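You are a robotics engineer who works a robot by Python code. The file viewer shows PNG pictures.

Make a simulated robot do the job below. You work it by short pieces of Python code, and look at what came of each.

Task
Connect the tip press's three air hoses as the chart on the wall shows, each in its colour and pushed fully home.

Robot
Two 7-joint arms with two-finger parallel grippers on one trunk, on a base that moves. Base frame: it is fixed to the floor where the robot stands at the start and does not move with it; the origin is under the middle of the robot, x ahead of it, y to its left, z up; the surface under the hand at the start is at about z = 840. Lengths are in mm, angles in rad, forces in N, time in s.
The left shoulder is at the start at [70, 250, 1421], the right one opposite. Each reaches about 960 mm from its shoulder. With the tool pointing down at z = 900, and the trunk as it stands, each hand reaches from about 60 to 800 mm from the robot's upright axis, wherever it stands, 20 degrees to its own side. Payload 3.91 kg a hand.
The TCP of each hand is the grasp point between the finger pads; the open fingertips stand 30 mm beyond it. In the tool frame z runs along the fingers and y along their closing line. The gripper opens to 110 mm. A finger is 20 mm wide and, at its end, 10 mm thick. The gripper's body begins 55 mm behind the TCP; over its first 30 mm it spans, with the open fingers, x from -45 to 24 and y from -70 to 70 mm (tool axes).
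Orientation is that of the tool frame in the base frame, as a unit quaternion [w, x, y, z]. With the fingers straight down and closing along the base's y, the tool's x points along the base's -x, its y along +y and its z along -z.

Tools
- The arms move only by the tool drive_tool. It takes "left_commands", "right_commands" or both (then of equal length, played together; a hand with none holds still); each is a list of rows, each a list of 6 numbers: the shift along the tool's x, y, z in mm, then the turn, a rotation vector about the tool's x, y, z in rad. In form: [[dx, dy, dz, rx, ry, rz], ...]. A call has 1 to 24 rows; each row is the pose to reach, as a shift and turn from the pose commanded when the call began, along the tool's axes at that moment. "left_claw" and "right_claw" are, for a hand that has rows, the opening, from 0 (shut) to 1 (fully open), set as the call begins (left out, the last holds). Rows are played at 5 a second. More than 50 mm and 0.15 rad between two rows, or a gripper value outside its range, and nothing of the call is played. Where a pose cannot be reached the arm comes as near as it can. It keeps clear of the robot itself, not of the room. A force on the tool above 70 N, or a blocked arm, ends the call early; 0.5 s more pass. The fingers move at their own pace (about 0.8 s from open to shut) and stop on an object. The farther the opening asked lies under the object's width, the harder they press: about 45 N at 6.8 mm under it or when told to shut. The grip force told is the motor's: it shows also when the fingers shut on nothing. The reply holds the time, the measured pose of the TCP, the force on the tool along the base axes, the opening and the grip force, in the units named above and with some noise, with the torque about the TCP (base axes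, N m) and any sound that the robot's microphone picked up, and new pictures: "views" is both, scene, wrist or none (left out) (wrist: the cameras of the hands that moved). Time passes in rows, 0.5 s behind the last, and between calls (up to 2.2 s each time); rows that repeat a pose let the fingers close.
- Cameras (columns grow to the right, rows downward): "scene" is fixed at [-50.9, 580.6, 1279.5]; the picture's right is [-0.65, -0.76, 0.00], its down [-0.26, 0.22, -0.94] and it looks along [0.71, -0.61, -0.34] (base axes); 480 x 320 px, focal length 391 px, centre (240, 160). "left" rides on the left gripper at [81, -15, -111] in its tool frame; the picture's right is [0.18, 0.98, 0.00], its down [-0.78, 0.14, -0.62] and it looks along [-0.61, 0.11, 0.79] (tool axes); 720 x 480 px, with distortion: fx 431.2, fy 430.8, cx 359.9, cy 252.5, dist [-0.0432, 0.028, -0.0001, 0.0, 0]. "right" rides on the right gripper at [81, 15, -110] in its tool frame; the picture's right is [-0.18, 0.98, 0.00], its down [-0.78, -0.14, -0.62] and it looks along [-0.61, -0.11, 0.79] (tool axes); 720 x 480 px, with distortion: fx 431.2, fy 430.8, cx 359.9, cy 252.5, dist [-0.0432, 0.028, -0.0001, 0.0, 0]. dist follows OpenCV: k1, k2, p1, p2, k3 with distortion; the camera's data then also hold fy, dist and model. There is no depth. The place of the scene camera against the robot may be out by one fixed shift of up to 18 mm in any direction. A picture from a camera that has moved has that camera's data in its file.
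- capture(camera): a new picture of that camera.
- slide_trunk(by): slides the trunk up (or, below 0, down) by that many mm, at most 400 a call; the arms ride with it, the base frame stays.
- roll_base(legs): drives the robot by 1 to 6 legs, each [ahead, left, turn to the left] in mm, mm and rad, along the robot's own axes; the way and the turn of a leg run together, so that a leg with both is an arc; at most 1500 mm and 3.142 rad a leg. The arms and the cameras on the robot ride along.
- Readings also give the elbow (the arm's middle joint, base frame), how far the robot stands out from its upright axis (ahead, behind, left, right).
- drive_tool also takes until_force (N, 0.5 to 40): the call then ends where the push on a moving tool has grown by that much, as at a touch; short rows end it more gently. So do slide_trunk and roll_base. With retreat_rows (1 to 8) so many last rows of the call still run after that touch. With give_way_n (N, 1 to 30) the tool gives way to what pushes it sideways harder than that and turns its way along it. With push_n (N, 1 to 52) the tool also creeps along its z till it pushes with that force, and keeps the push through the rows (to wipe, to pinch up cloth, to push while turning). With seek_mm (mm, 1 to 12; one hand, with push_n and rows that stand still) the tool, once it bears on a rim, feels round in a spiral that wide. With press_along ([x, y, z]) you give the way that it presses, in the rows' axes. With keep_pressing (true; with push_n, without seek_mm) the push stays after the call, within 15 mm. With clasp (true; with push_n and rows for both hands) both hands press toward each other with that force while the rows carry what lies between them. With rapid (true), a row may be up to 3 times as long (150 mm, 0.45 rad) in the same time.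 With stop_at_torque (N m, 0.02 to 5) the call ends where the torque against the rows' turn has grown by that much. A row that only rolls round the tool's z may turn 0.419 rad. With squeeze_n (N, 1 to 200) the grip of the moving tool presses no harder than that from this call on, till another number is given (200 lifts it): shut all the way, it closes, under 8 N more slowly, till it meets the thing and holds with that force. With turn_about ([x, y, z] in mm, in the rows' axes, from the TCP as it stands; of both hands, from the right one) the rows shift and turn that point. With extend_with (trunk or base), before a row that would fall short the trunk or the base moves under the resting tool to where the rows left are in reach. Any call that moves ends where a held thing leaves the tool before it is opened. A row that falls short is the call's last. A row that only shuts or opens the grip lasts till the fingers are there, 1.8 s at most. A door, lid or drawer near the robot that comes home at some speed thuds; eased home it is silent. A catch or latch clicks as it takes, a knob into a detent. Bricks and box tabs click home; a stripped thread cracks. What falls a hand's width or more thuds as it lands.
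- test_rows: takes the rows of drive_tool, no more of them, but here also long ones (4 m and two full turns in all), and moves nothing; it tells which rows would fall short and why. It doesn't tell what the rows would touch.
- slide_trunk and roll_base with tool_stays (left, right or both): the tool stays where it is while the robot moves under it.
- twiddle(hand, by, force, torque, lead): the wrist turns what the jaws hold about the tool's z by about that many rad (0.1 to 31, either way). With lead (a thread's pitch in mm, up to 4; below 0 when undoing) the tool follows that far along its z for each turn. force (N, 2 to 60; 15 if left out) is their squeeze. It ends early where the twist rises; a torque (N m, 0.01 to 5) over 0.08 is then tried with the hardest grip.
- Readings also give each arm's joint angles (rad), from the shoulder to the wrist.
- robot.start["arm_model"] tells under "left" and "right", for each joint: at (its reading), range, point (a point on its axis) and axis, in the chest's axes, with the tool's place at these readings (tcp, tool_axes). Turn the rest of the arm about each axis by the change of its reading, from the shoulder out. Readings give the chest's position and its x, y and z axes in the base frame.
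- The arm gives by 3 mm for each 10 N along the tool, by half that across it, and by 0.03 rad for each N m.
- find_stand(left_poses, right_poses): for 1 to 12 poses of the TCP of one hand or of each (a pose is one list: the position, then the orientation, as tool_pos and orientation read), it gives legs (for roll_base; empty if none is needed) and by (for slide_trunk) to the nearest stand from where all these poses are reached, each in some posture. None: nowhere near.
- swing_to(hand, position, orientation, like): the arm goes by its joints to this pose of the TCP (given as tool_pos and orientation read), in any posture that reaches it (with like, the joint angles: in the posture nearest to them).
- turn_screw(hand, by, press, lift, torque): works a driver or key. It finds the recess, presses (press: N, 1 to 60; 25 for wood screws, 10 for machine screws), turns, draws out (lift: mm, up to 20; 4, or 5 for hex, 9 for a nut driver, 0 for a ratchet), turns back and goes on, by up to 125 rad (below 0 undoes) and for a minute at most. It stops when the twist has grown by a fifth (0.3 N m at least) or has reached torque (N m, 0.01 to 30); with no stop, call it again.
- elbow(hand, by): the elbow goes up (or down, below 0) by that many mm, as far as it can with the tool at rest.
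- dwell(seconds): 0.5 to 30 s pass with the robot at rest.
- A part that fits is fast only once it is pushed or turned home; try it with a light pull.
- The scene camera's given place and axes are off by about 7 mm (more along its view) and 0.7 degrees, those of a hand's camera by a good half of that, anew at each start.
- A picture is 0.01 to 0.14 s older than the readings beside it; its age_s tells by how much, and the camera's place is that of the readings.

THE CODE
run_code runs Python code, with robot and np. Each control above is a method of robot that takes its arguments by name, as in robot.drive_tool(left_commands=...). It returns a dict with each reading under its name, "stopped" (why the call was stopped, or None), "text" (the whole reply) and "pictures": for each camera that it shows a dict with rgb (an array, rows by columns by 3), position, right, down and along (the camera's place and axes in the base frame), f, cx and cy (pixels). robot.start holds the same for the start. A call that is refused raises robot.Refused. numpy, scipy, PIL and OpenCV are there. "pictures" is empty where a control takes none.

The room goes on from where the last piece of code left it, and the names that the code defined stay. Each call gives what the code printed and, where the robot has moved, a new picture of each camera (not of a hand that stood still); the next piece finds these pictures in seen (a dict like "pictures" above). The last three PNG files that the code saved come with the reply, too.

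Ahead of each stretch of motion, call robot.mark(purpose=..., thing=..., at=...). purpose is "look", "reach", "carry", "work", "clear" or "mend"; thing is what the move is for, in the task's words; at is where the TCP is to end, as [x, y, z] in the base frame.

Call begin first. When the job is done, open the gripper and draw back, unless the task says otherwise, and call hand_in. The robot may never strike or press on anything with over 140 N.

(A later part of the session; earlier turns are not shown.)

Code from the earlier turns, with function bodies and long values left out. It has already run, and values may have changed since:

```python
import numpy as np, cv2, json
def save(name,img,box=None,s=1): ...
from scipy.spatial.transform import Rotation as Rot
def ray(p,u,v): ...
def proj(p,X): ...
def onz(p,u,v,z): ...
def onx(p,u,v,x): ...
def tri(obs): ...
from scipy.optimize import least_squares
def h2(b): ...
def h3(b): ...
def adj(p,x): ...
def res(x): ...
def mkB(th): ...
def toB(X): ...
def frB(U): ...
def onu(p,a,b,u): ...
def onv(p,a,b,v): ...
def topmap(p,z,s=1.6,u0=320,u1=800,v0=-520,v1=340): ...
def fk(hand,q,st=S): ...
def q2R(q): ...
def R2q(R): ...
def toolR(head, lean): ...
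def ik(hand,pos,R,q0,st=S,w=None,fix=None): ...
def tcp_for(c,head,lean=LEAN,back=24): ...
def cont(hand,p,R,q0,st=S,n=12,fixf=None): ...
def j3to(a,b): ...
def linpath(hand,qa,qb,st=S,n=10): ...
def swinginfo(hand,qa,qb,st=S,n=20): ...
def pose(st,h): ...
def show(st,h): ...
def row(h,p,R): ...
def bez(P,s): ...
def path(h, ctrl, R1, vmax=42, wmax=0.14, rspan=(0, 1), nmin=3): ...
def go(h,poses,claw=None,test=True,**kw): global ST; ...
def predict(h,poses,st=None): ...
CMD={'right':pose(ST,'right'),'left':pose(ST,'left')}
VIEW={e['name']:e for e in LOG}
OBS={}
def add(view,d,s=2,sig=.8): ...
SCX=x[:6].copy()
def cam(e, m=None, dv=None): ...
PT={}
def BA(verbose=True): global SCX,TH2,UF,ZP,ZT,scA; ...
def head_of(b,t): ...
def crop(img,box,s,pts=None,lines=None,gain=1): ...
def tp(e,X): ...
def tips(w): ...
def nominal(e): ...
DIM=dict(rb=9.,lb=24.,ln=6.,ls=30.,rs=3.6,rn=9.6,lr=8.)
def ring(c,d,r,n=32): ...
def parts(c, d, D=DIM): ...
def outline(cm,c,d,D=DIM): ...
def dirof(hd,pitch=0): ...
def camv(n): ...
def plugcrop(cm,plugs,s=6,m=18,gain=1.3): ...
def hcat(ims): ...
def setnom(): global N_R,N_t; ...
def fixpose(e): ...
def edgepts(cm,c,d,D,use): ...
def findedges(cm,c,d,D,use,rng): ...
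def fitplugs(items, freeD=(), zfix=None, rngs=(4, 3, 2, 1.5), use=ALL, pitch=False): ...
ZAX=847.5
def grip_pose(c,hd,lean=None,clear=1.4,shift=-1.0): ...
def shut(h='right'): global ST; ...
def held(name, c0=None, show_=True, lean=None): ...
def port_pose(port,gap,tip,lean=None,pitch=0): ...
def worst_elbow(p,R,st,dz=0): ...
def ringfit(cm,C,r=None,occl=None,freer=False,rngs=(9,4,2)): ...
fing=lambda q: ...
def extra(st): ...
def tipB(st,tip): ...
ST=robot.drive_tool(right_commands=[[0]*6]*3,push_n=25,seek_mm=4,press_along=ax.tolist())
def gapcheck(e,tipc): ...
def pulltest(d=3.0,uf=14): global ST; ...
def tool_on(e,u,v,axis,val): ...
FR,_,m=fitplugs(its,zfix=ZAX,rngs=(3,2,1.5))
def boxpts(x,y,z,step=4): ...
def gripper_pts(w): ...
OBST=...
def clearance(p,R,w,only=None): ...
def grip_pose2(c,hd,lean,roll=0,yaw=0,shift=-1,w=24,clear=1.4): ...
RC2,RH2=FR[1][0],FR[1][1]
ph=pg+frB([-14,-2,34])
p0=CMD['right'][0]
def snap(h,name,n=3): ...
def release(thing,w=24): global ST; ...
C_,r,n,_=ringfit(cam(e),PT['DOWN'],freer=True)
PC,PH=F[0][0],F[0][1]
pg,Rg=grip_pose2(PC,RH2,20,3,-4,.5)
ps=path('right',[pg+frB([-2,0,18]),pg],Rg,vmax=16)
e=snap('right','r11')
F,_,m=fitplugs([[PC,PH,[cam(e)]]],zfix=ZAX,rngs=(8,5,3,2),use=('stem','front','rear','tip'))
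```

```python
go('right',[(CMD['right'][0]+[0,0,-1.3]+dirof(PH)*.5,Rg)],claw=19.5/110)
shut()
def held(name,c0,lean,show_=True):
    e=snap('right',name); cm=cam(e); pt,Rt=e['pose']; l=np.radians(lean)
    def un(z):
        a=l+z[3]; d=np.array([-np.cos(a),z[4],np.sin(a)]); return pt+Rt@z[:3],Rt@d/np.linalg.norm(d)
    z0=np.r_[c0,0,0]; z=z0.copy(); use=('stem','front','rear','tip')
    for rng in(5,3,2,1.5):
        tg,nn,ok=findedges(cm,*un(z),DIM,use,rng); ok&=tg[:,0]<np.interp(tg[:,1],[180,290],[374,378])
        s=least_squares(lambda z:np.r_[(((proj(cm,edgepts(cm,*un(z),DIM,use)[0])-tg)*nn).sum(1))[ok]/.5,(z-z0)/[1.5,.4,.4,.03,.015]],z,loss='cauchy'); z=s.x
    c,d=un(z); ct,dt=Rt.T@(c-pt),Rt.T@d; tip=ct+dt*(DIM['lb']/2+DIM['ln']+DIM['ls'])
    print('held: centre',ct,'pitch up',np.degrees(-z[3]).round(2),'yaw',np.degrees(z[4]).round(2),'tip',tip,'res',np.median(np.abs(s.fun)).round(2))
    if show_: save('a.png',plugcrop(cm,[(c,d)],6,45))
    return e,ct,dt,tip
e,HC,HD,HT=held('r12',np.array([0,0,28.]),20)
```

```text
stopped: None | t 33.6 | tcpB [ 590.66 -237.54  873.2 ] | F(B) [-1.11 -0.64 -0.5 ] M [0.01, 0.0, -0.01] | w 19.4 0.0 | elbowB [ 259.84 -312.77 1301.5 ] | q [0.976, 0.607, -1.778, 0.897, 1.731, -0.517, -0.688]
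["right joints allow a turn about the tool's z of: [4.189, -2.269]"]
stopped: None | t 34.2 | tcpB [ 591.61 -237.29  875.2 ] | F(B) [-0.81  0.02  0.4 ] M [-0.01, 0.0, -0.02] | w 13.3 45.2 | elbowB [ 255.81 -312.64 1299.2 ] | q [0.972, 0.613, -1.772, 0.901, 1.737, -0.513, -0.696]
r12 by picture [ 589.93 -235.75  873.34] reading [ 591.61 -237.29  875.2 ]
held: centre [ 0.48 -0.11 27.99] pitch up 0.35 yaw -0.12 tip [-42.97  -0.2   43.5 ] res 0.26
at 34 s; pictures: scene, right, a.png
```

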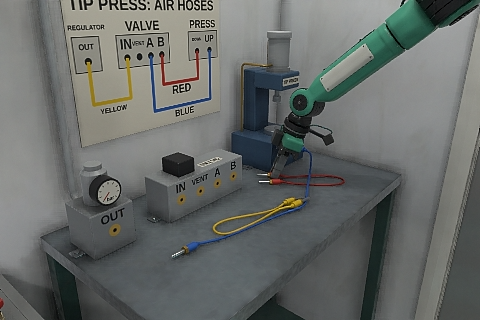

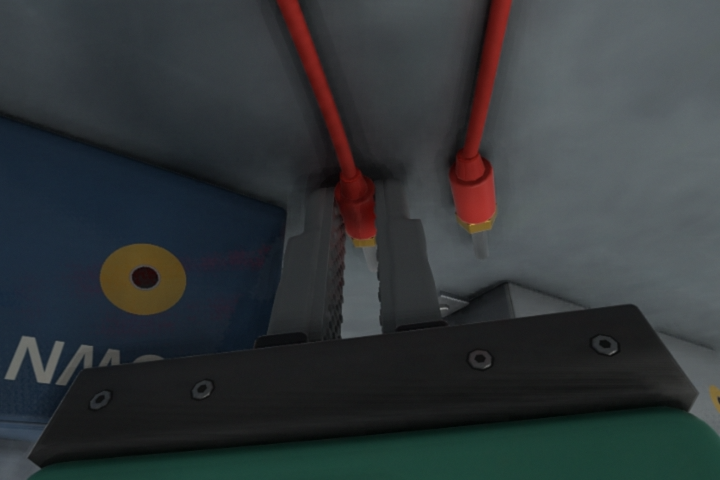

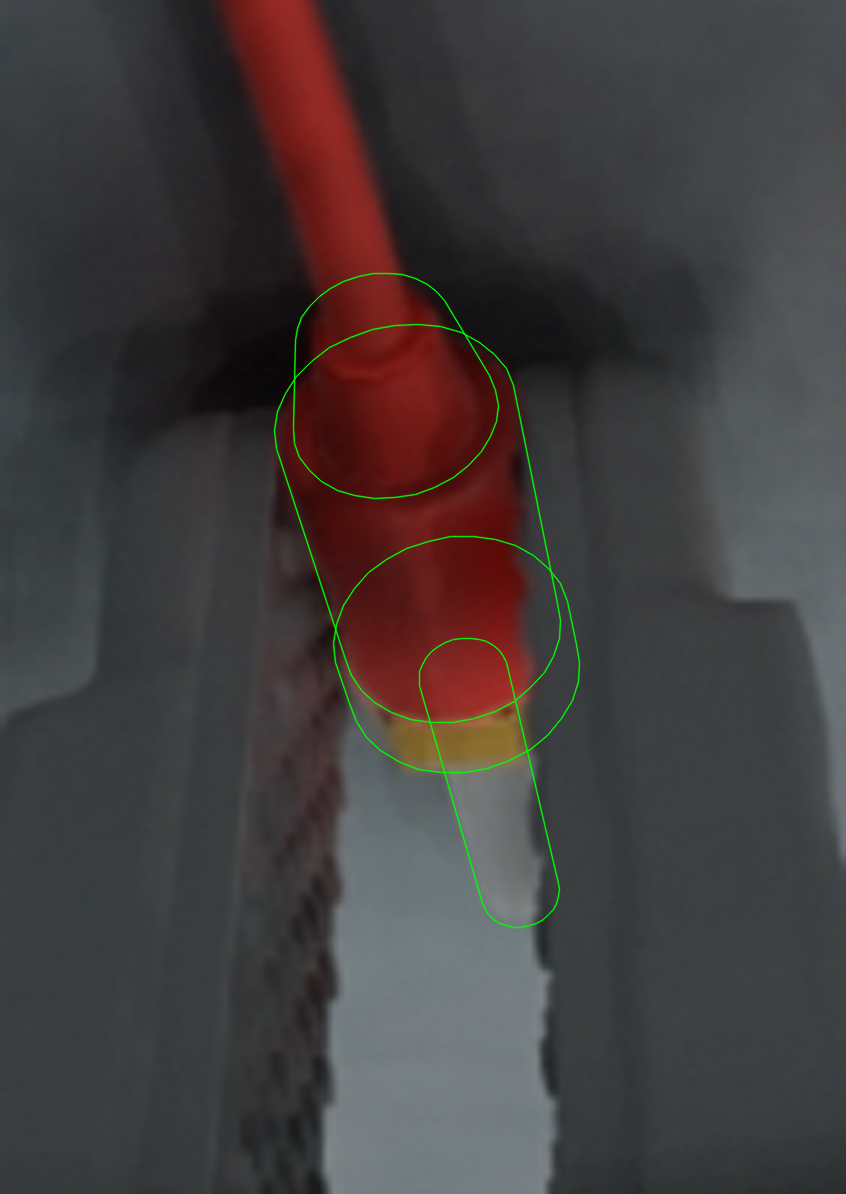

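```python
def plugclear(p,R,ct,dt):
    U=toB(p+(ct+np.linspace(-18,46,20)[:,None]*dt)@R.T); best=1e9
    for k,b in OBST.items():
        b=np.array(b,float); dd=np.maximum(b[:,0]-U,U-b[:,1]); best=min(best,(np.linalg.norm(np.maximum(dd,0),axis=1)+np.minimum(dd.max(1),0)).min())
    return round(float(best),1)
TH=np.radians(8.8); NB=np.array([np.cos(TH),np.sin(TH),0]); VB=np.array([-np.sin(TH),np.cos(TH),0])
CMD['right']=(e['pose'][0],CMD['right'][1])
PORT=frB([620.84,-296,884.5])
p,R=port_pose(PORT,18,HT,lean=20); print(toB(p))
p0=CMD['right'][0]
ps=path('right',[p0+frB([-8,0,30]),frB([548,-245,915]),frB([535,-285,912]),p],R,vmax=22,rspan=(.15,.9))
for x_ in ps: print(toB(x_[0]).round(),clearance(*x_,13.3),plugclear(*x_,HC,HD),worst_elbow(*x_,ST))
assert min(plugclear(*x_,HC,HD) for x_ in ps)>12
robot.mark(purpose='carry',thing='red hose, first plug, to press DOWN',at=p.tolist())
go('right',ps)
e,HC2,HD2,HT2=held('r13',HC,20)
def aim(e,port,tip,dt):
    cm=cam(e); pt,Rt=e['pose']; stem=proj(cm,pt+Rt@tip)
    def occ(q): return ((q[:,0]>376)&(q[:,0]<447))|((q[:,0]>262)&(q[:,0]<347))|((q[:,1]<stem[1]+7)&(q[:,0]>stem[0]-13)&(q[:,0]<400))
    C,r,n,ql=ringfit(cm,port,occl=occ); off=toB(C-(pt+Rt@tip)); d=toB(Rt@dt)
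    print('port',toB(C),'n',n,'port - tip',off,'plug yaw,pitch',np.degrees(d[1:]).round(2))
    save('b.png',crop(cm['rgb'],(320,220,420,330),8,pts=[stem,proj(cm,C)],lines=[ql],gain=1.5)); return C,off
C,off=aim(e,PORT,HT,HD)
```

```text
[ 547.59 -295.67  910.68]
[ 587. -236.  882.] {'fingers': (14.8, 'press'), 'table': 9.4, 'body': (13.3, 'press'), 'cam': (100.0, 'press')} 32.7 (-316, 707)
[ 578. -239.  893.] {'fingers': (18.7, 'press'), 'table': 21.0, 'body': (28.4, 'press'), 'cam': (115.0, 'press')} 34.1 (-331, 692)
[ 569. -244.  902.] {'fingers': (27.1, 'press'), 'table': 29.4, 'body': (41.5, 'press'), 'cam': (132.9, 'press')} 30.5 (-344, 677)
[ 559. -252.  907.] {'fingers': (38.1, 'press'), 'table': 35.1, 'body': (51.8, 'press'), 'cam': (149.1, 'press')} 21.2 (-354, 666)
[ 550. -263.  910.] {'fingers': (48.1, 'press'), 'table': 38.4, 'body': (61.2, 'press'), 'cam': (162.1, 'press')} 17.7 (-362, 658)
[ 545. -275.  912.] {'fingers': (55.7, 'press'), 'table': 39.9, 'body': (69.5, 'press'), 'cam': (170.7, 'press')} 22.3 (-367, 654)
[ 544. -288.  911.] {'fingers': (58.7, 'press'), 'table': 39.8, 'body': (73.9, 'press'), 'cam': (173.1, 'press')} 23.3 (-369, 656)
[ 548. -296.  911.] {'fingers': (54.7, 'press'), 'table': 39.1, 'body': (70.5, 'press'), 'cam': (169.0, 'press')} 19.3 (-367, 662)
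stopped: None | t 36.2 | tcpB [ 548.55 -297.65  910.4 ] | F(B) [ 0.02  0.1  -0.3 ] M [-0.02, -0.02, -0.02] | w 13.3 44.9 | elbowB [ 228.61 -362.23 1356.5 ] | q [1.107, 0.789, -1.972, 1.192, 1.21, -0.454, 0.586]
["right joints allow a turn about the tool's z of: [2.618, -3.84]"]
r13 by picture [ 550.27 -296.02  908.79] reading [ 548.55 -297.65  910.4 ]
held: centre [-0.13 -0.21 28.03] pitch up -1.09 yaw -0.01 tip [-43.18  -0.22  44.63] res 0.4
port [ 620.84 -295.02  883.88] n 22 port - tip [15.19  1.37  1.01] plug yaw,pitch [-0.23  0.62]
at 37 s; pictures: scene, right, a.png, b.png
```

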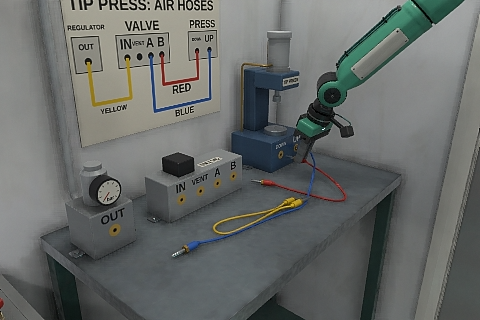

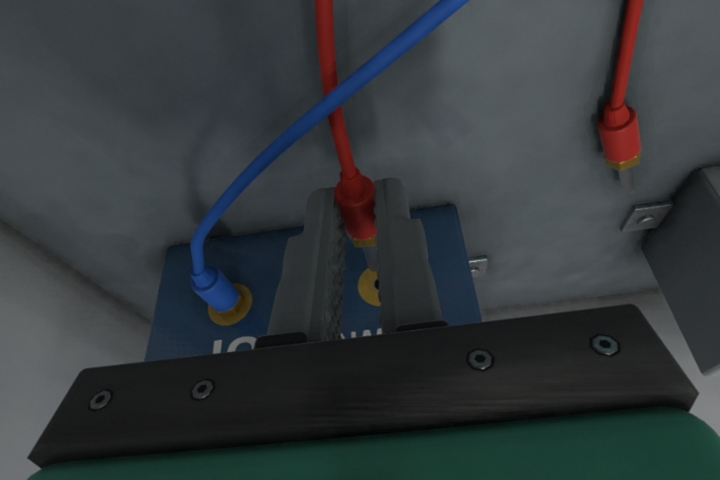

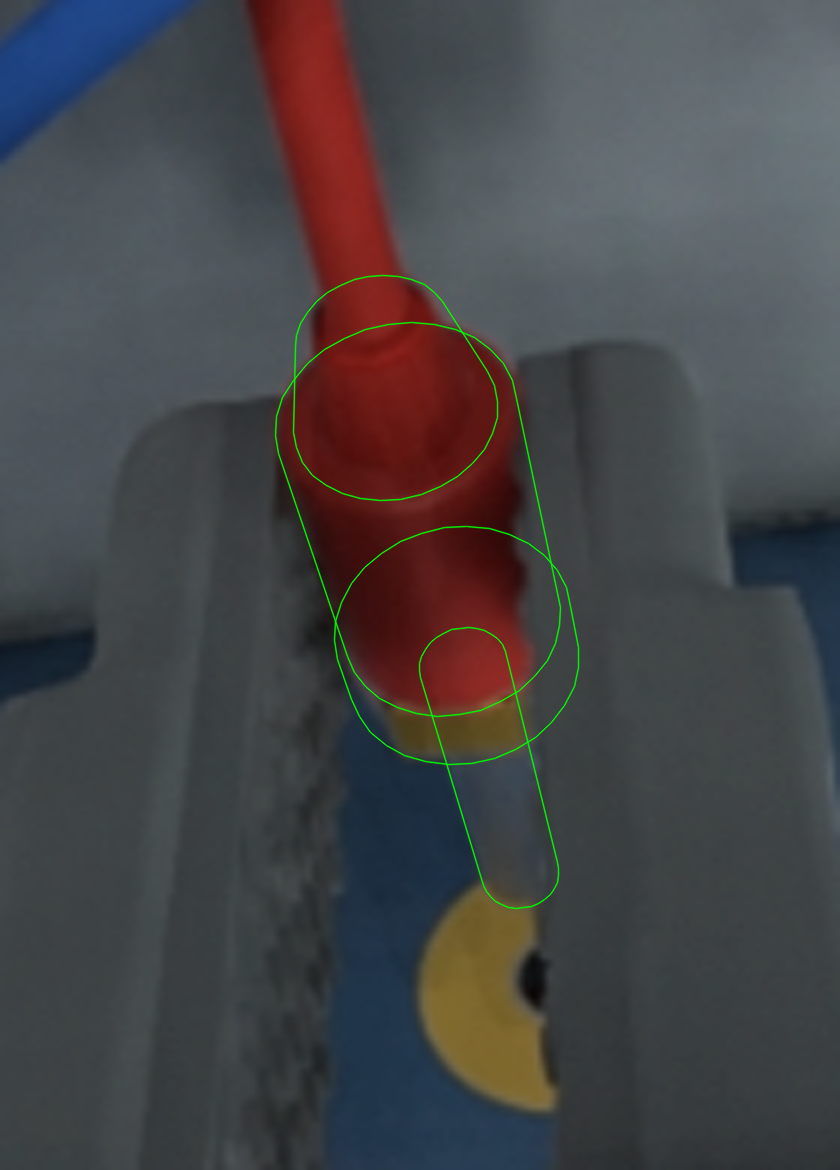

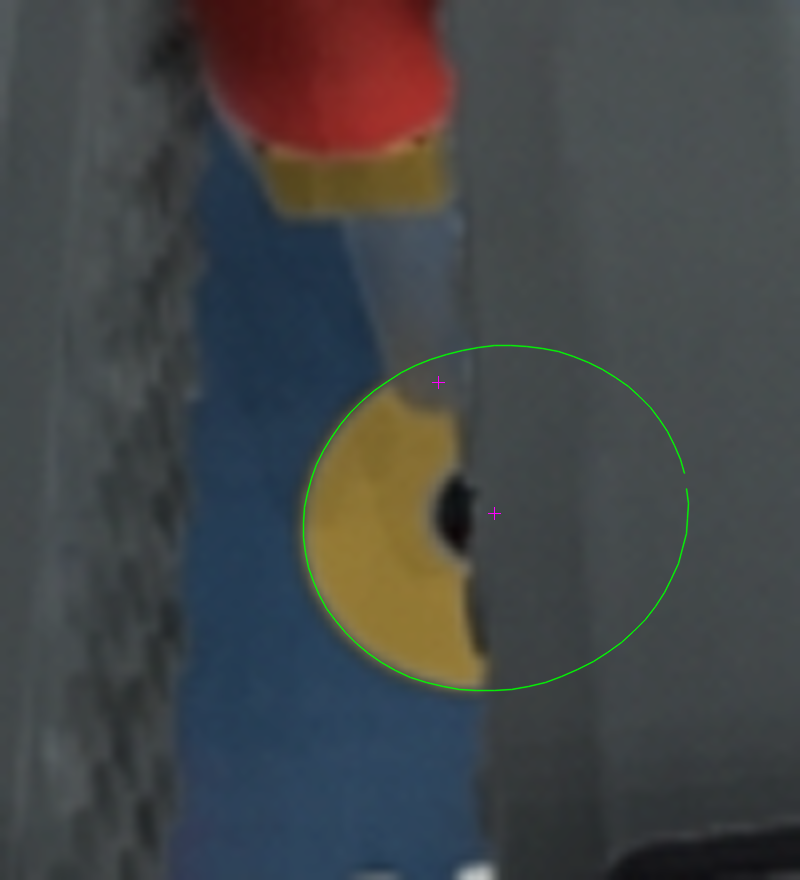

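```python
def insert(off,thing,dz=0):
    global ST
    p0,R0=CMD['right']; step=frB([off[0]-4.5,off[1],off[2]+dz])
    robot.mark(purpose='work',thing=thing,at=(p0+frB([off[0]+30,off[1],off[2]])).tolist())
    b=pose(ST,'right')[0]
    go('right',[(p0+frB([(off[0]-4.5)*.5,off[1]*.9,(off[2]+dz)*.9]),R0),(p0+step,R0)],test=False)
    ax=R0.T@NB
    ST=robot.drive_tool(right_commands=[[0]*6]*2,push_n=25,seek_mm=4,press_along=ax.tolist())
    show(ST,'right'); print(extra(ST)); print('went',toB(pose(ST,'right')[0]-b),'expected',off+[30,0,0])
    CMD['right']=pose(ST,'right')
insert(off,'red hose, first plug, into press DOWN',dz=.8)
e=snap('right','r14')
save('a.png',crop(e['pic']['rgb'],(300,160,430,300),8,gain=1.5))
```

```text
stopped: None | t 38.1 | tcpB [ 559.41 -296.82  912.5 ] | F(B) [-0.28  0.15 -0.2 ] M [0.03, 0.01, 0.0] | w 13.3 45.7 | elbowB [ 234.84 -363.2  1356.6 ] | q [1.108, 0.771, -1.965, 1.164, 1.246, -0.461, 0.55]
["right joints allow a turn about the tool's z of: [2.618, -3.665]"]
stopped: stopped in row 2 (right hand): it sank and bears again, or is held from two sides; the commanded pose is now the measured one | t 44.7 | tcpB [ 600.71 -296.2   913.3 ] | F(B) [-7.25 -0.38  3.6 ] M [0.0, 0.1, -0.08] | w 13.3 44.7 | elbowB [ 272.87 -317.44 1335.5 ] | q [1.086, 0.62, -1.847, 0.867, 1.599, -0.705, 0.143]
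['the right tool went since the first touch: [23.5, 3.4, 1.3]', 'heard: snap', 'stopped in row 2 (right hand): it sank and bears again, or is held from two sides; the commanded pose is now the measured one']
went [52.15  1.45  2.9 ] expected [45.19  1.37  1.01]
r14 by picture [ 601.68 -296.99  912.98] reading [ 600.71 -296.2   913.3 ]
at 45 s; pictures: scene, right, a.png
```

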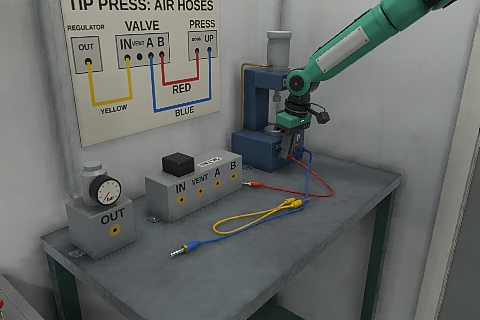

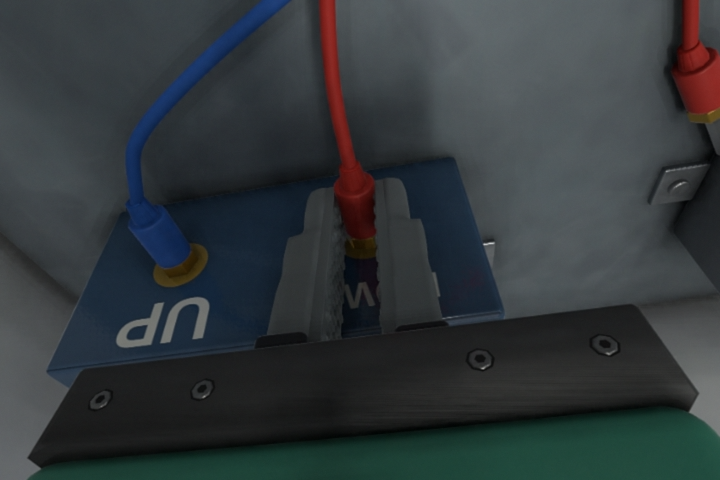

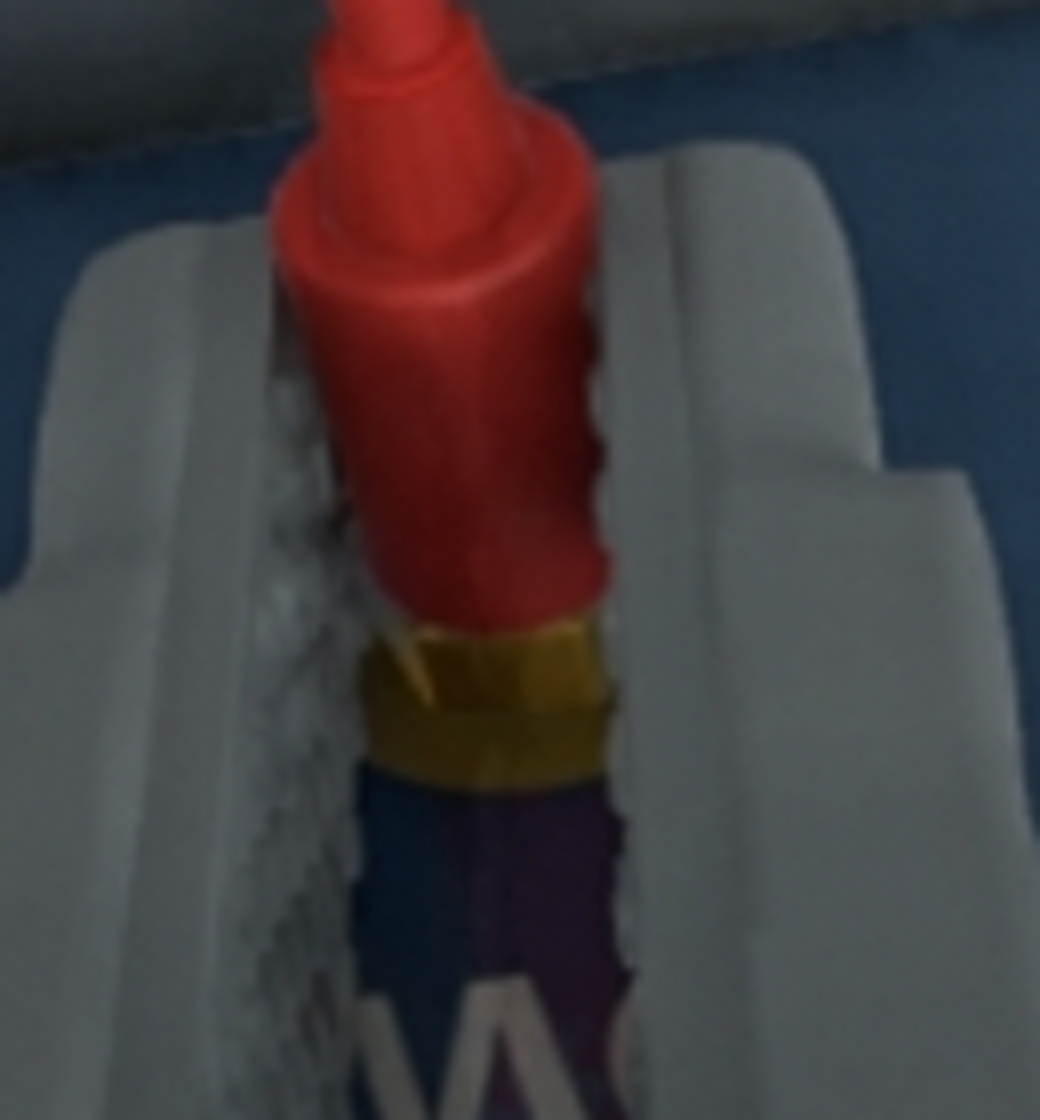

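```python
robot.mark(purpose='work',thing='red hose at press DOWN, light pull check',at=(CMD['right'][0]-NB*6).tolist())
def pulltest(d=6.5,uf=18):
    global ST
    ax=CMD['right'][1].T@NB; b=pose(ST,'right')[0]
    rows=[list(-ax*d*f)+[0,0,0] for f in(.35,.7,1,1,1)]
    ST=robot.drive_tool(right_commands=rows,until_force=uf); show(ST,'right'); print(extra(ST),'moved',toB(pose(ST,'right')[0]-b))
    CMD['right']=pose(ST,'right') if ST['stopped'] else (CMD['right'][0]-NB*d,CMD['right'][1])
pulltest()
e15=snap('right','r15')
save('a.png',hcat([crop(VIEW[n]['pic']['rgb'],(320,160,410,300),8,gain=1.5) for n in('r14','r15')]))
def seat(e,port,s=8,rngs=(9,5,3,2)):
    cm=cam(e); c0=port-NB*(DIM['lb']/2+DIM['ln'])
    hull=cv2.convexHull(np.concatenate(outline(cm,c0,NB,{**DIM,'ls':0.01,'rn':10,'rb':9})).astype(np.float32))
    occ=lambda q:np.array([cv2.pointPolygonTest(hull,(float(a),float(b)),False)>=0 for a,b in q])
    C,r,n,ql=ringfit(cm,port,occl=occ,rngs=rngs); use=('body','front','rear'); z=np.zeros(1)
    un=lambda z:(C-NB*(DIM['lb']/2+DIM['ln']+z[0]),NB)
    for rng in(5,3,2):
        tg,nn,ok=findedges(cm,*un(z),DIM,use,rng); z=least_squares(lambda z:(((proj(cm,edgepts(cm,*un(z),DIM,use)[0])-tg)*nn).sum(1))[ok]/.5,z,loss='cauchy').x
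    print('ring',toB(C),n,'gap of nut to ring, mm',z)
    L=outline(cm,*un(z),{**DIM,'ls':.01})[1:3]+[ql]; q=np.concatenate(L); box=(max(0,int(q[:,0].min()-12)),max(0,int(q[:,1].min()-12)),int(q[:,0].max()+12),int(q[:,1].max()+12))
    return hcat([crop(cm['rgb'],box,s,gain=1.6),crop(cm['rgb'],box,s,lines=L,gain=1.6)])
save('b.png',seat(e15,PT['UP']))
```

```text
stopped: None | t 45.9 | tcpB [ 600.2  -296.22  912.8 ] | F(B) [ 7.6  -0.58 -0.4 ] M [0.01, -0.15, -0.08] | w 13.3 44.8 | elbowB [ 270.24 -320.67 1336.6 ] | q [1.086, 0.634, -1.85, 0.895, 1.578, -0.684, 0.168]
[] moved [-0.51 -0.02 -0.5 ]
r15 by picture [ 601.91 -295.3   911.48] reading [ 600.2  -296.22  912.8 ]
ring [ 620.71 -373.08  886.89] 48 gap of nut to ring, mm [1.17]
at 46 s; pictures: scene, a.png, b.png
```

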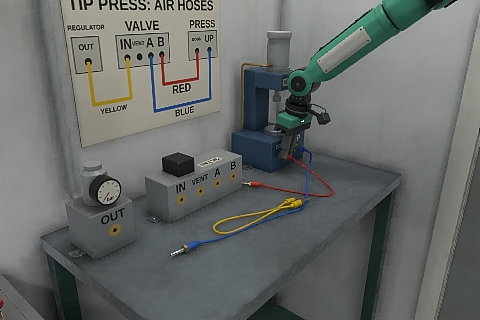

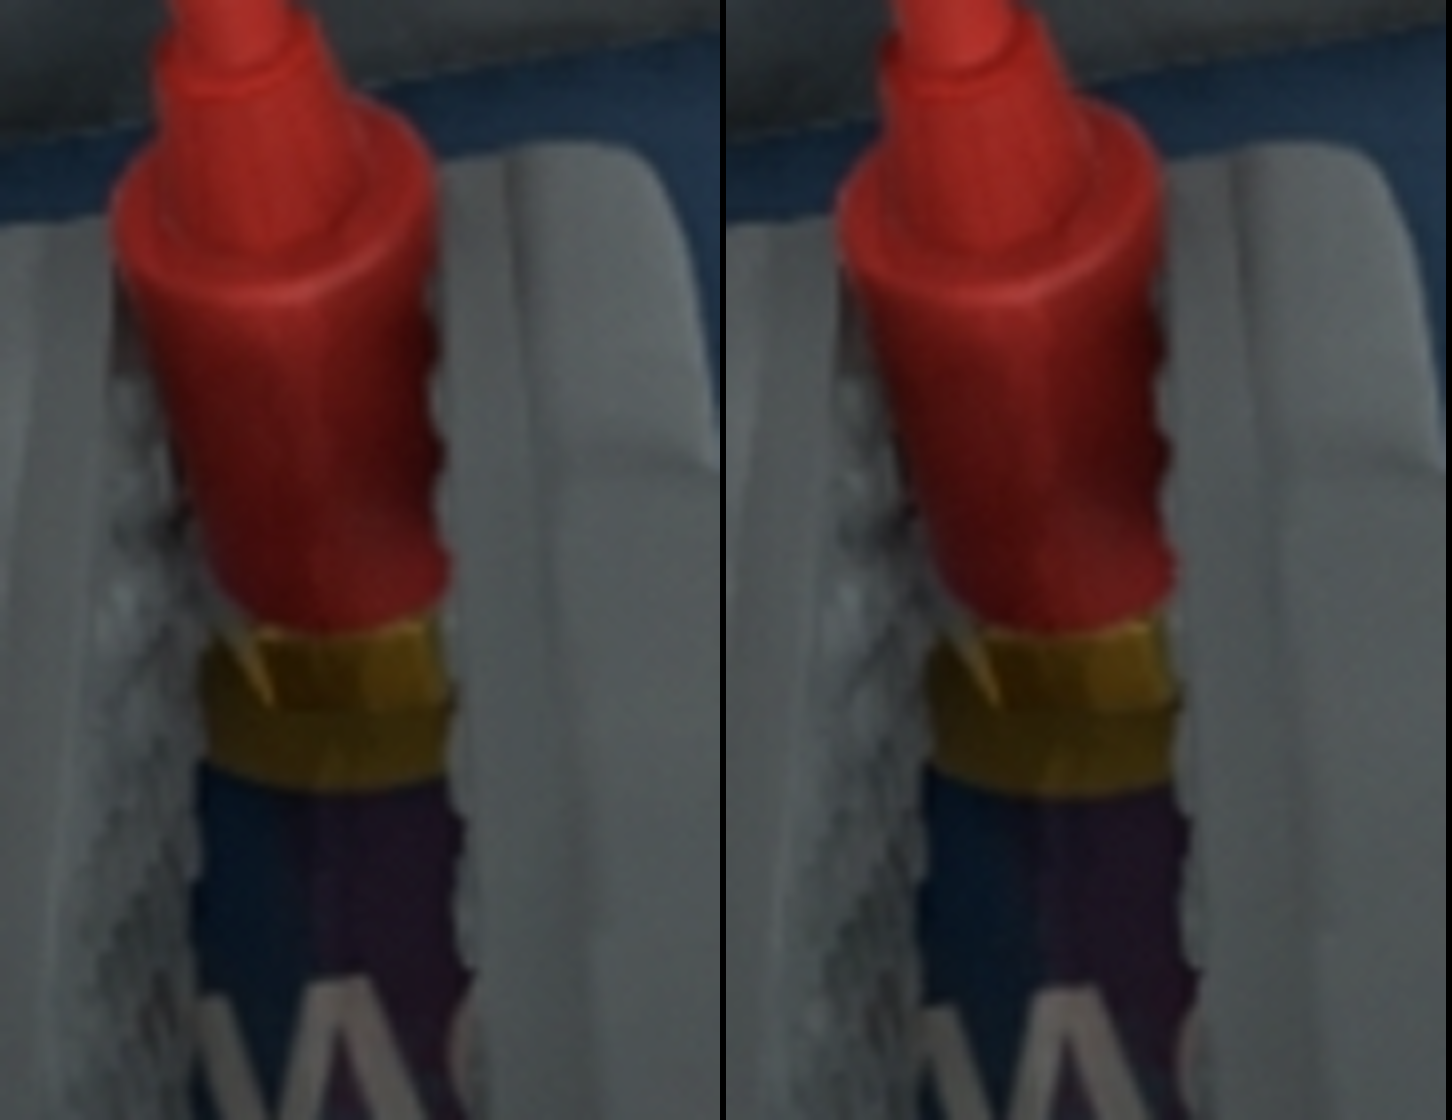

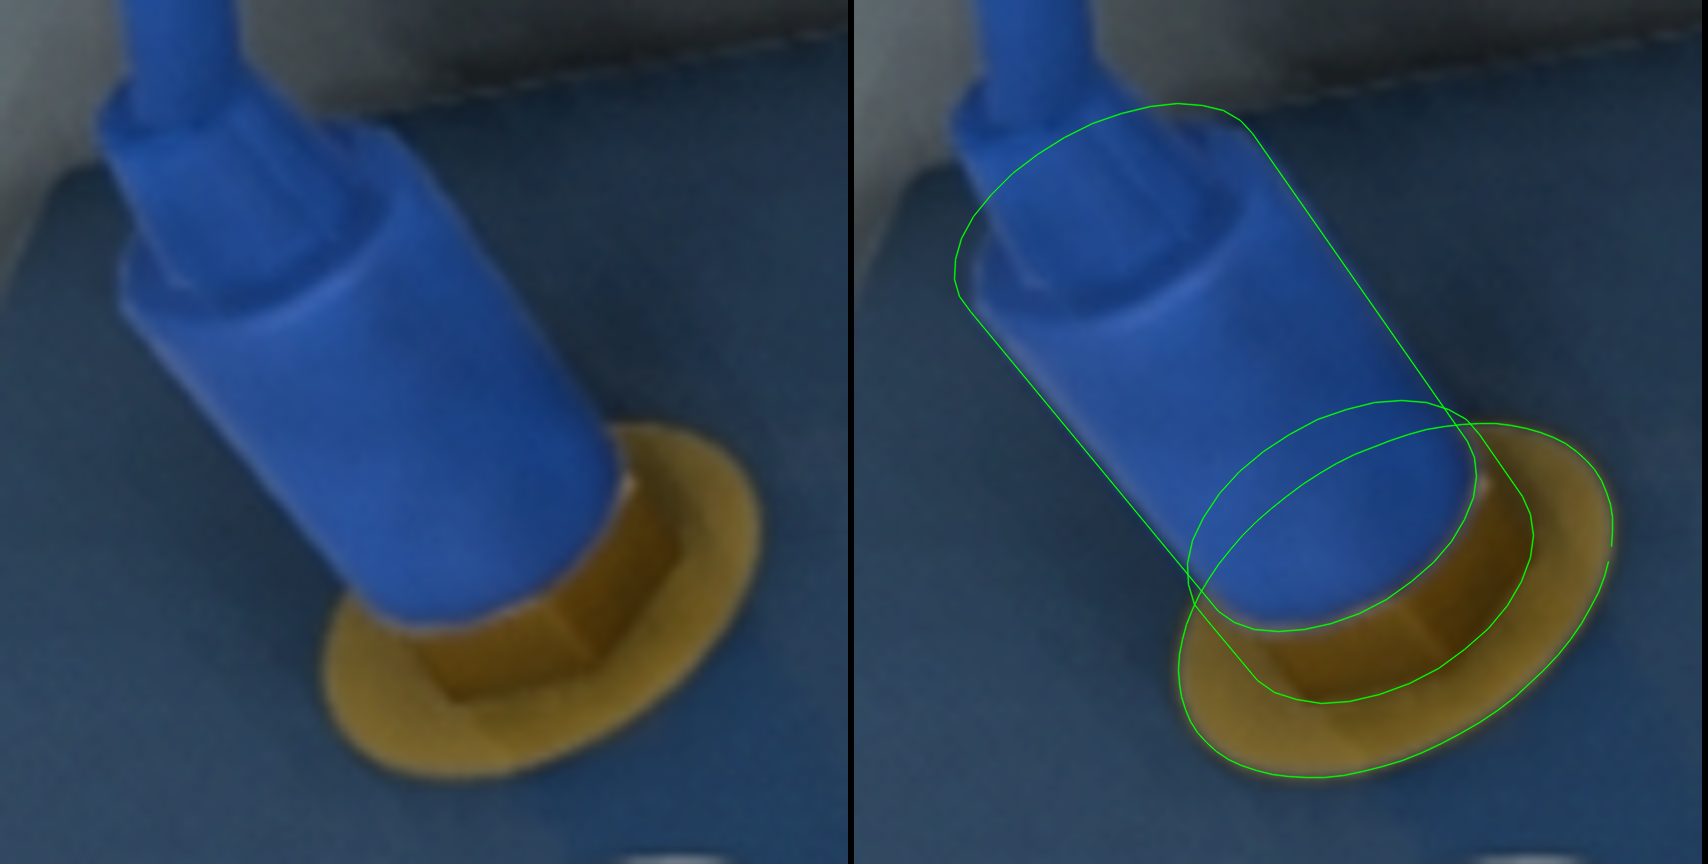

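```python
def scene(n=4):
    pics=[robot.capture(camera='scene')['pictures']['scene'] for i in range(n)]
    q=dict(pics[-1]); q['rgb']=np.mean([x_['rgb'] for x_ in pics],0).round().astype(np.uint8); return adj(q,SCX)
sA=scene(); save('b.png',topmap(sA,846))
cm=cam(e15); B_=onz(cm,703,84,ZAX); print(toB(B_))
cm13=cam(VIEW['r13']); B13,T13=onz(cm13,621,137,ZAX),onz(cm13,629,188,ZAX); print(toB(B13),head_of(B13,T13)-8.9)
F,_,m=fitplugs([[B13,head_of(B13,T13),[cm13]]],zfix=ZAX,rngs=(5,3,2),use=('body','front','rear')); print(toB(F[0][0]),F[0][1]-8.9,m)
save('a.png',hcat([plugcrop(cm13,[(F[0][0],dirof(F[0][1]))],6),plugcrop(cm,[(F[0][0],dirof(F[0][1]))],6,30),plugcrop(sA,[(F[0][0],dirof(F[0][1]))],12,10)]))
```

```text
[ 603.25 -151.62  847.5 ]
[ 581.79 -179.93  847.5 ] 23.555014970981183
[ 581.71 -181.37  847.49] 23.424290612926534 0.36958197647193325
at 46 s; pictures: b.png, a.png
```

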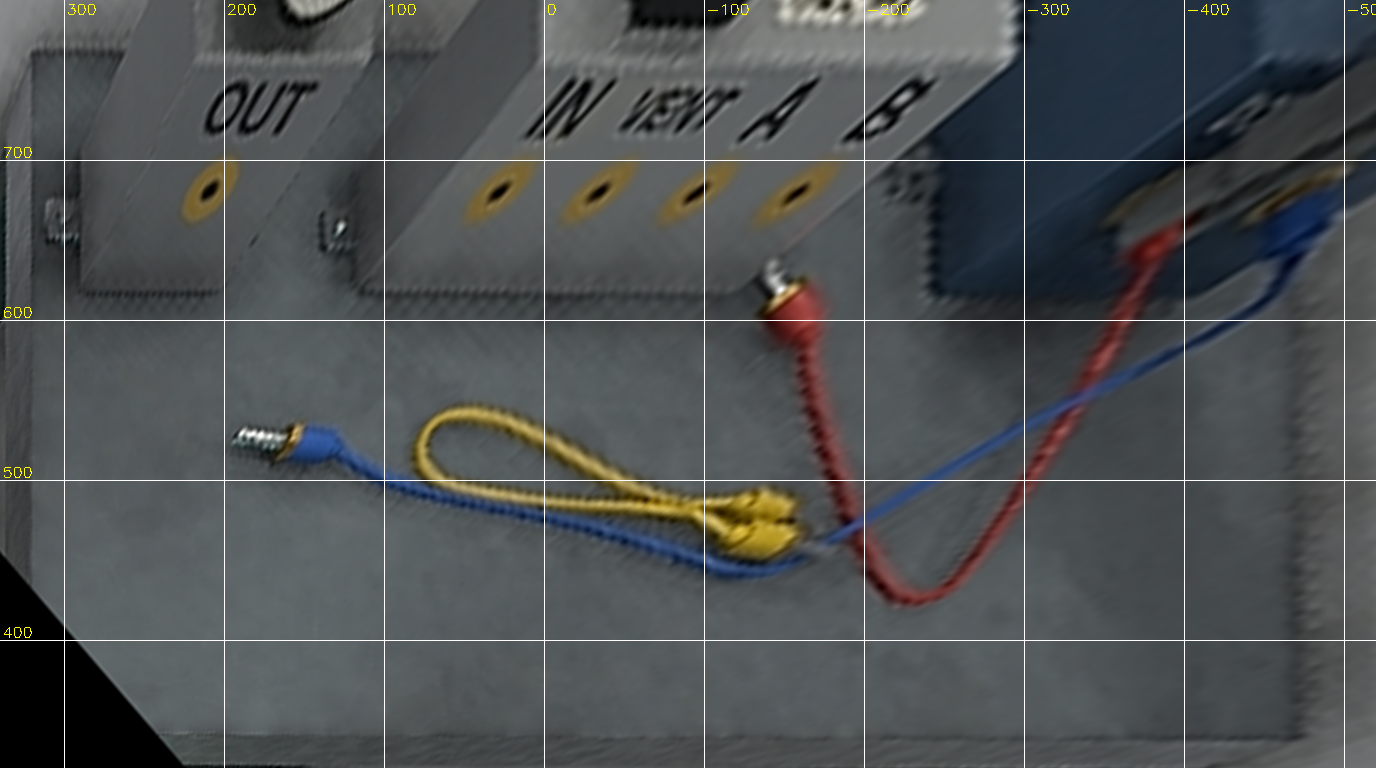

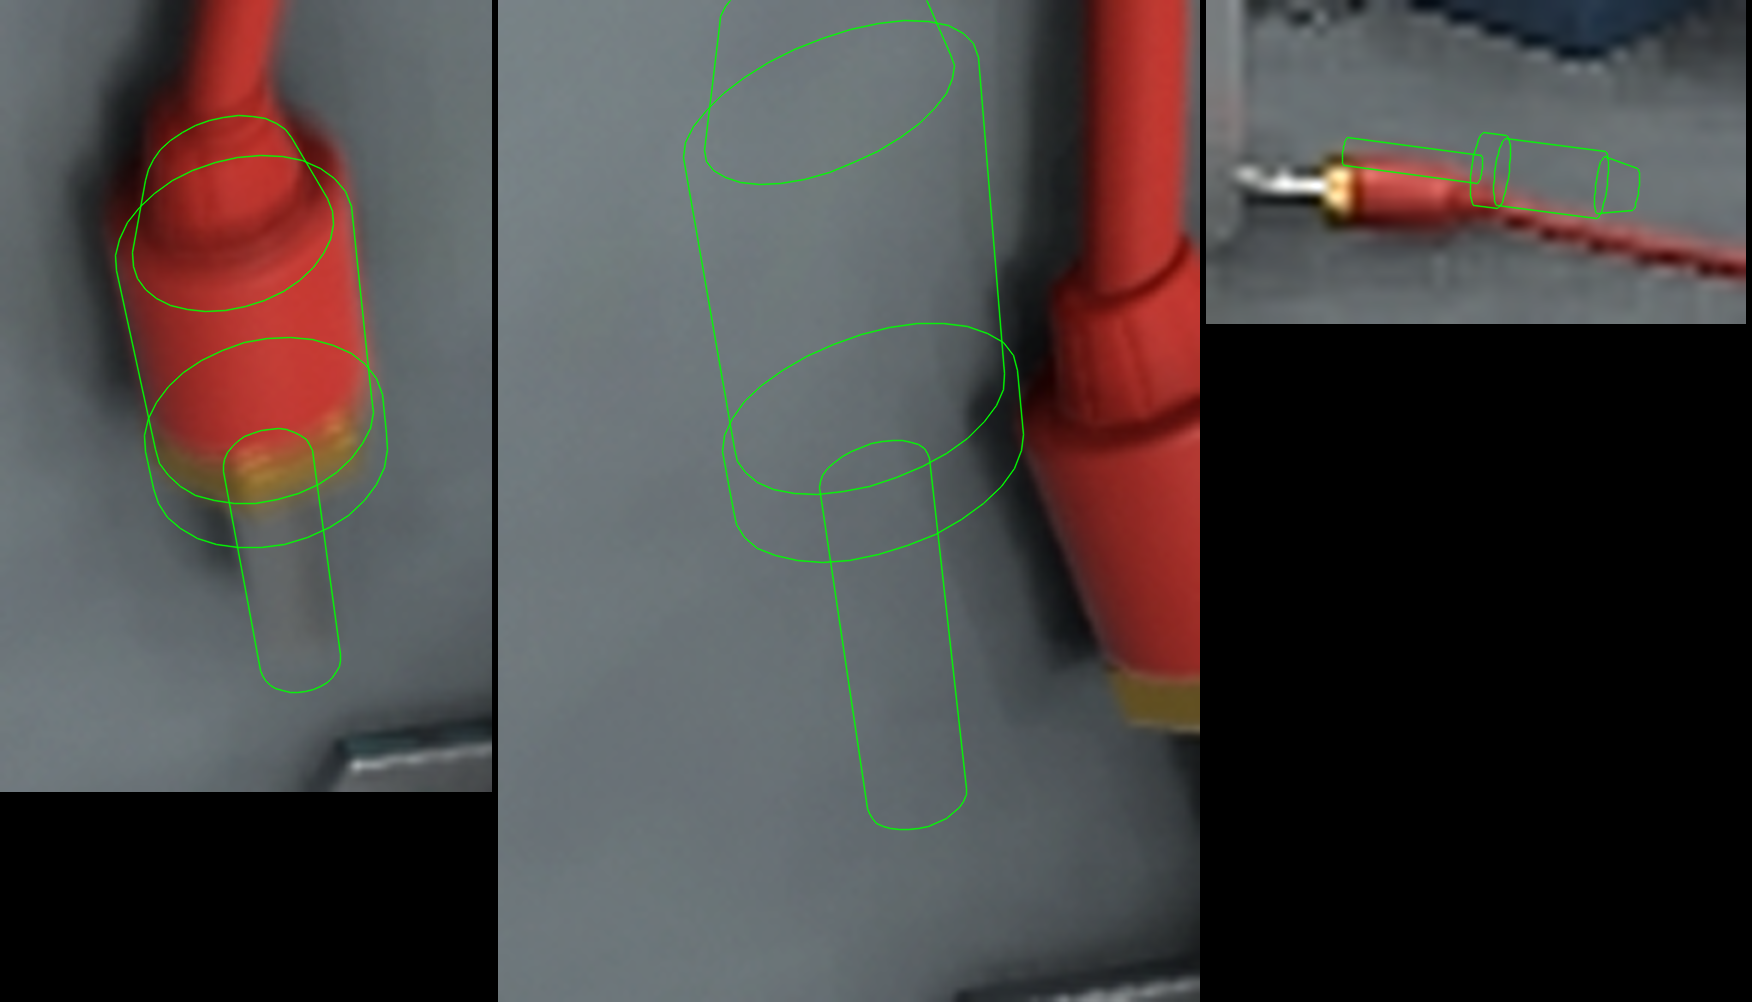

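```python
F,_,m=fitplugs([[frB([603,-152,ZAX]),8.9+17,[sA]]],zfix=ZAX,rngs=(3,2,1.5)); print(toB(F[0][0]),F[0][1]-8.9,m)
save('b.png',hcat([plugcrop(cm,[(F[0][0],dirof(F[0][1]))],5,30),plugcrop(sA,[(F[0][0],dirof(F[0][1]))],12,10)]))
PC,PH=F[0][0],F[0][1]; LEAN=16
pg,Rg=grip_pose2(PC,PH,LEAN,shift=-1.5); print(clearance(pg,Rg,28))
ph=pg+frB([-12,-4,36])
CMD['right']=(e15['pose'][0],CMD['right'][1]); p0=CMD['right'][0]
ps=path('right',[p0+frB([-14,0,50]),frB([575,-250,965]),ph+frB([-8,-12,50]),ph],Rg,vmax=30,rspan=(.2,.85))
cl=[clearance(*x_,28) for x_ in ps]
for x_,c_ in zip(ps,cl): print(toB(x_[0]).round(),c_,worst_elbow(*x_,ST))
print(robot.test_rows(right_commands=[row('right',*x_) for x_ in ps+[(pg,Rg)]])['text'])
```

```text
[ 604.5  -153.44  847.5 ] 23.810096680680303 0.356903522691849
{'fingers': (17.7, 'valve'), 'table': 1.5, 'body': (12.0, 'valve'), 'cam': (111.3, 'press')}
[ 598. -294.  923.] {'fingers': (8.2, 'press'), 'table': 51.5, 'body': (16.1, 'head'), 'cam': (121.1, 'head')} (-325, 709)
[ 591. -283.  943.] {'fingers': (16.1, 'press'), 'table': 71.5, 'body': (20.2, 'head'), 'cam': (125.3, 'head')} (-340, 688)
[ 584. -259.  954.] {'fingers': (19.9, 'press'), 'table': 82.4, 'body': (22.0, 'head'), 'cam': (132.2, 'head')} (-349, 668)
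[ 580. -233.  955.] {'fingers': (20.8, 'press'), 'table': 83.7, 'body': (27.2, 'head'), 'cam': (139.9, 'head')} (-349, 656)
[ 579. -206.  950.] {'fingers': (32.7, 'press'), 'table': 78.5, 'body': (50.2, 'head'), 'cam': (148.1, 'head')} (-344, 650)
[ 580. -182.  938.] {'fingers': (42.8, 'valve'), 'table': 66.7, 'body': (71.5, 'press'), 'cam': (143.9, 'press')} (-334, 651)
[ 583. -165.  920.] {'fingers': (33.6, 'valve'), 'table': 48.8, 'body': (60.7, 'press'), 'cam': (135.1, 'press')} (-320, 661)
[ 584. -161.  909.] {'fingers': (30.2, 'valve'), 'table': 37.5, 'body': (49.6, 'valve'), 'cam': (130.1, 'press')} (-311, 668)
every row is in reach
at 46 s; pictures: scene, b.png
```

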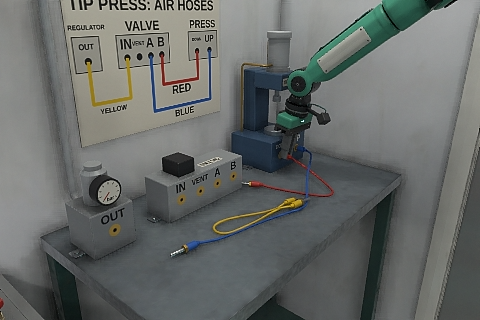

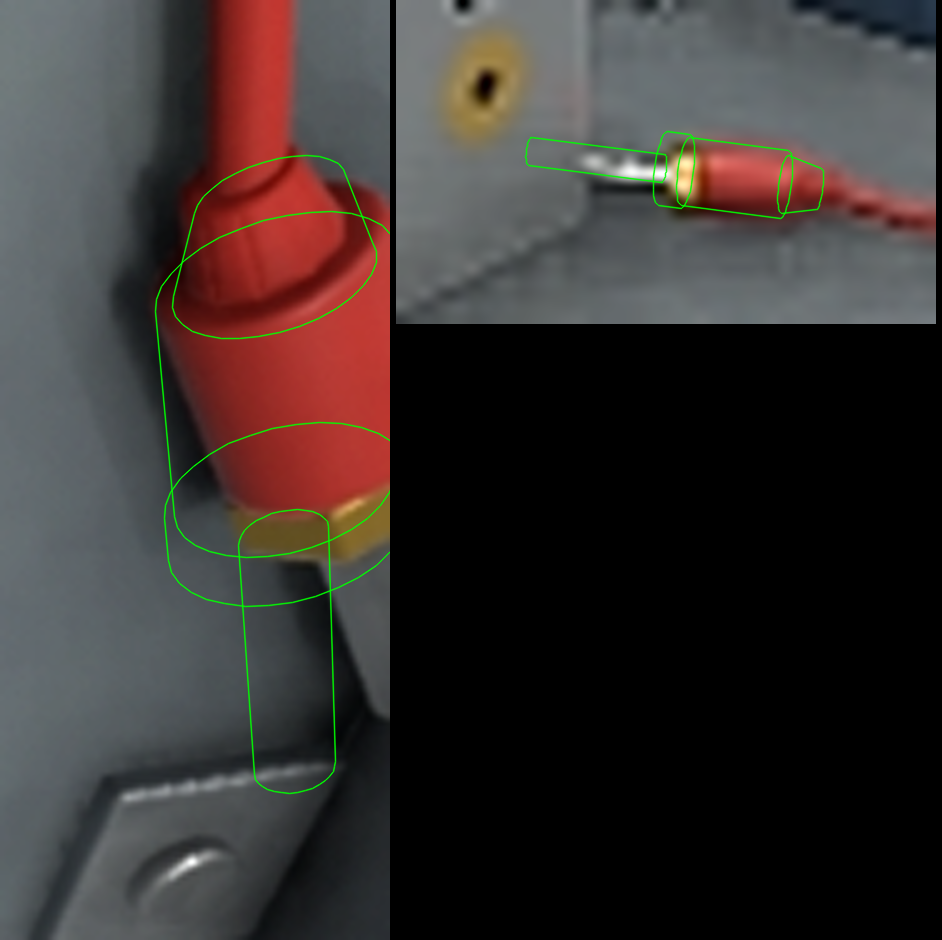

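```python
PC,PH=frB([603,-152,ZAX]),8.9+31
pg,Rg=grip_pose2(PC,PH,LEAN,shift=-1.5); print(clearance(pg,Rg,26))
ph=pg+frB([-12,-5,36])
ps=path('right',[p0+frB([-16,0,50]),frB([572,-250,965]),ph+frB([-8,-12,50]),ph],Rg,vmax=30,rspan=(.2,.85))
print([min(c_[k][0] for k in('fingers','body')) for c_ in[clearance(*x_,26) for x_ in ps]])
release('red hose at press DOWN',26)
robot.mark(purpose='reach',thing='red hose, second plug',at=pg.tolist())
go('right',ps); print('cmd',toB(ph))
e=snap('right','r16')
F,_,m=fitplugs([[PC,PH,[cam(e)]]],zfix=ZAX,rngs=(9,6,4,3,2)); print(toB(F[0][0]),F[0][1]-8.9,m)
save('a.png',plugcrop(cam(e),[(F[0][0],dirof(F[0][1]))],6,45))
```

```text
{'fingers': (20.2, 'valve'), 'table': 1.5, 'body': (13.6, 'valve'), 'cam': (103.4, 'press')}
[8.7, 17.3, 21.2, 21.8, 35.0, 46.8, 36.8, 33.1]
stopped: None | t 47.7 | tcpB [ 600.14 -297.23  913.3 ] | F(B) [-0.36  0.26  0.9 ] M [0.02, 0.01, 0.0] | w 25.9 0.1 | elbowB [ 270.37 -323.12 1332.4 ] | q [1.082, 0.627, -1.843, 0.881, 1.585, -0.691, 0.155]
stopped: None | t 50.4 | tcpB [ 578.6  -163.99  910.  ] | F(B) [ 0.43 -0.47 -0.7 ] M [0.01, 0.02, 0.03] | w 25.9 0.1 | elbowB [ 275.73 -316.67 1337.1 ] | q [1.101, 0.611, -1.915, 1.171, 1.396, -0.586, -0.003]
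["right joints allow a turn about the tool's z of: [3.142, -2.967]"]
cmd [ 583.42 -161.55  909.09]
r16 by picture [ 577.09 -162.28  908.96] reading [ 578.6  -163.99  910.  ]
[ 598.78 -153.05  847.51] 33.46933492777454 0.2682429159446433
at 50 s; pictures: scene, right, a.png
```

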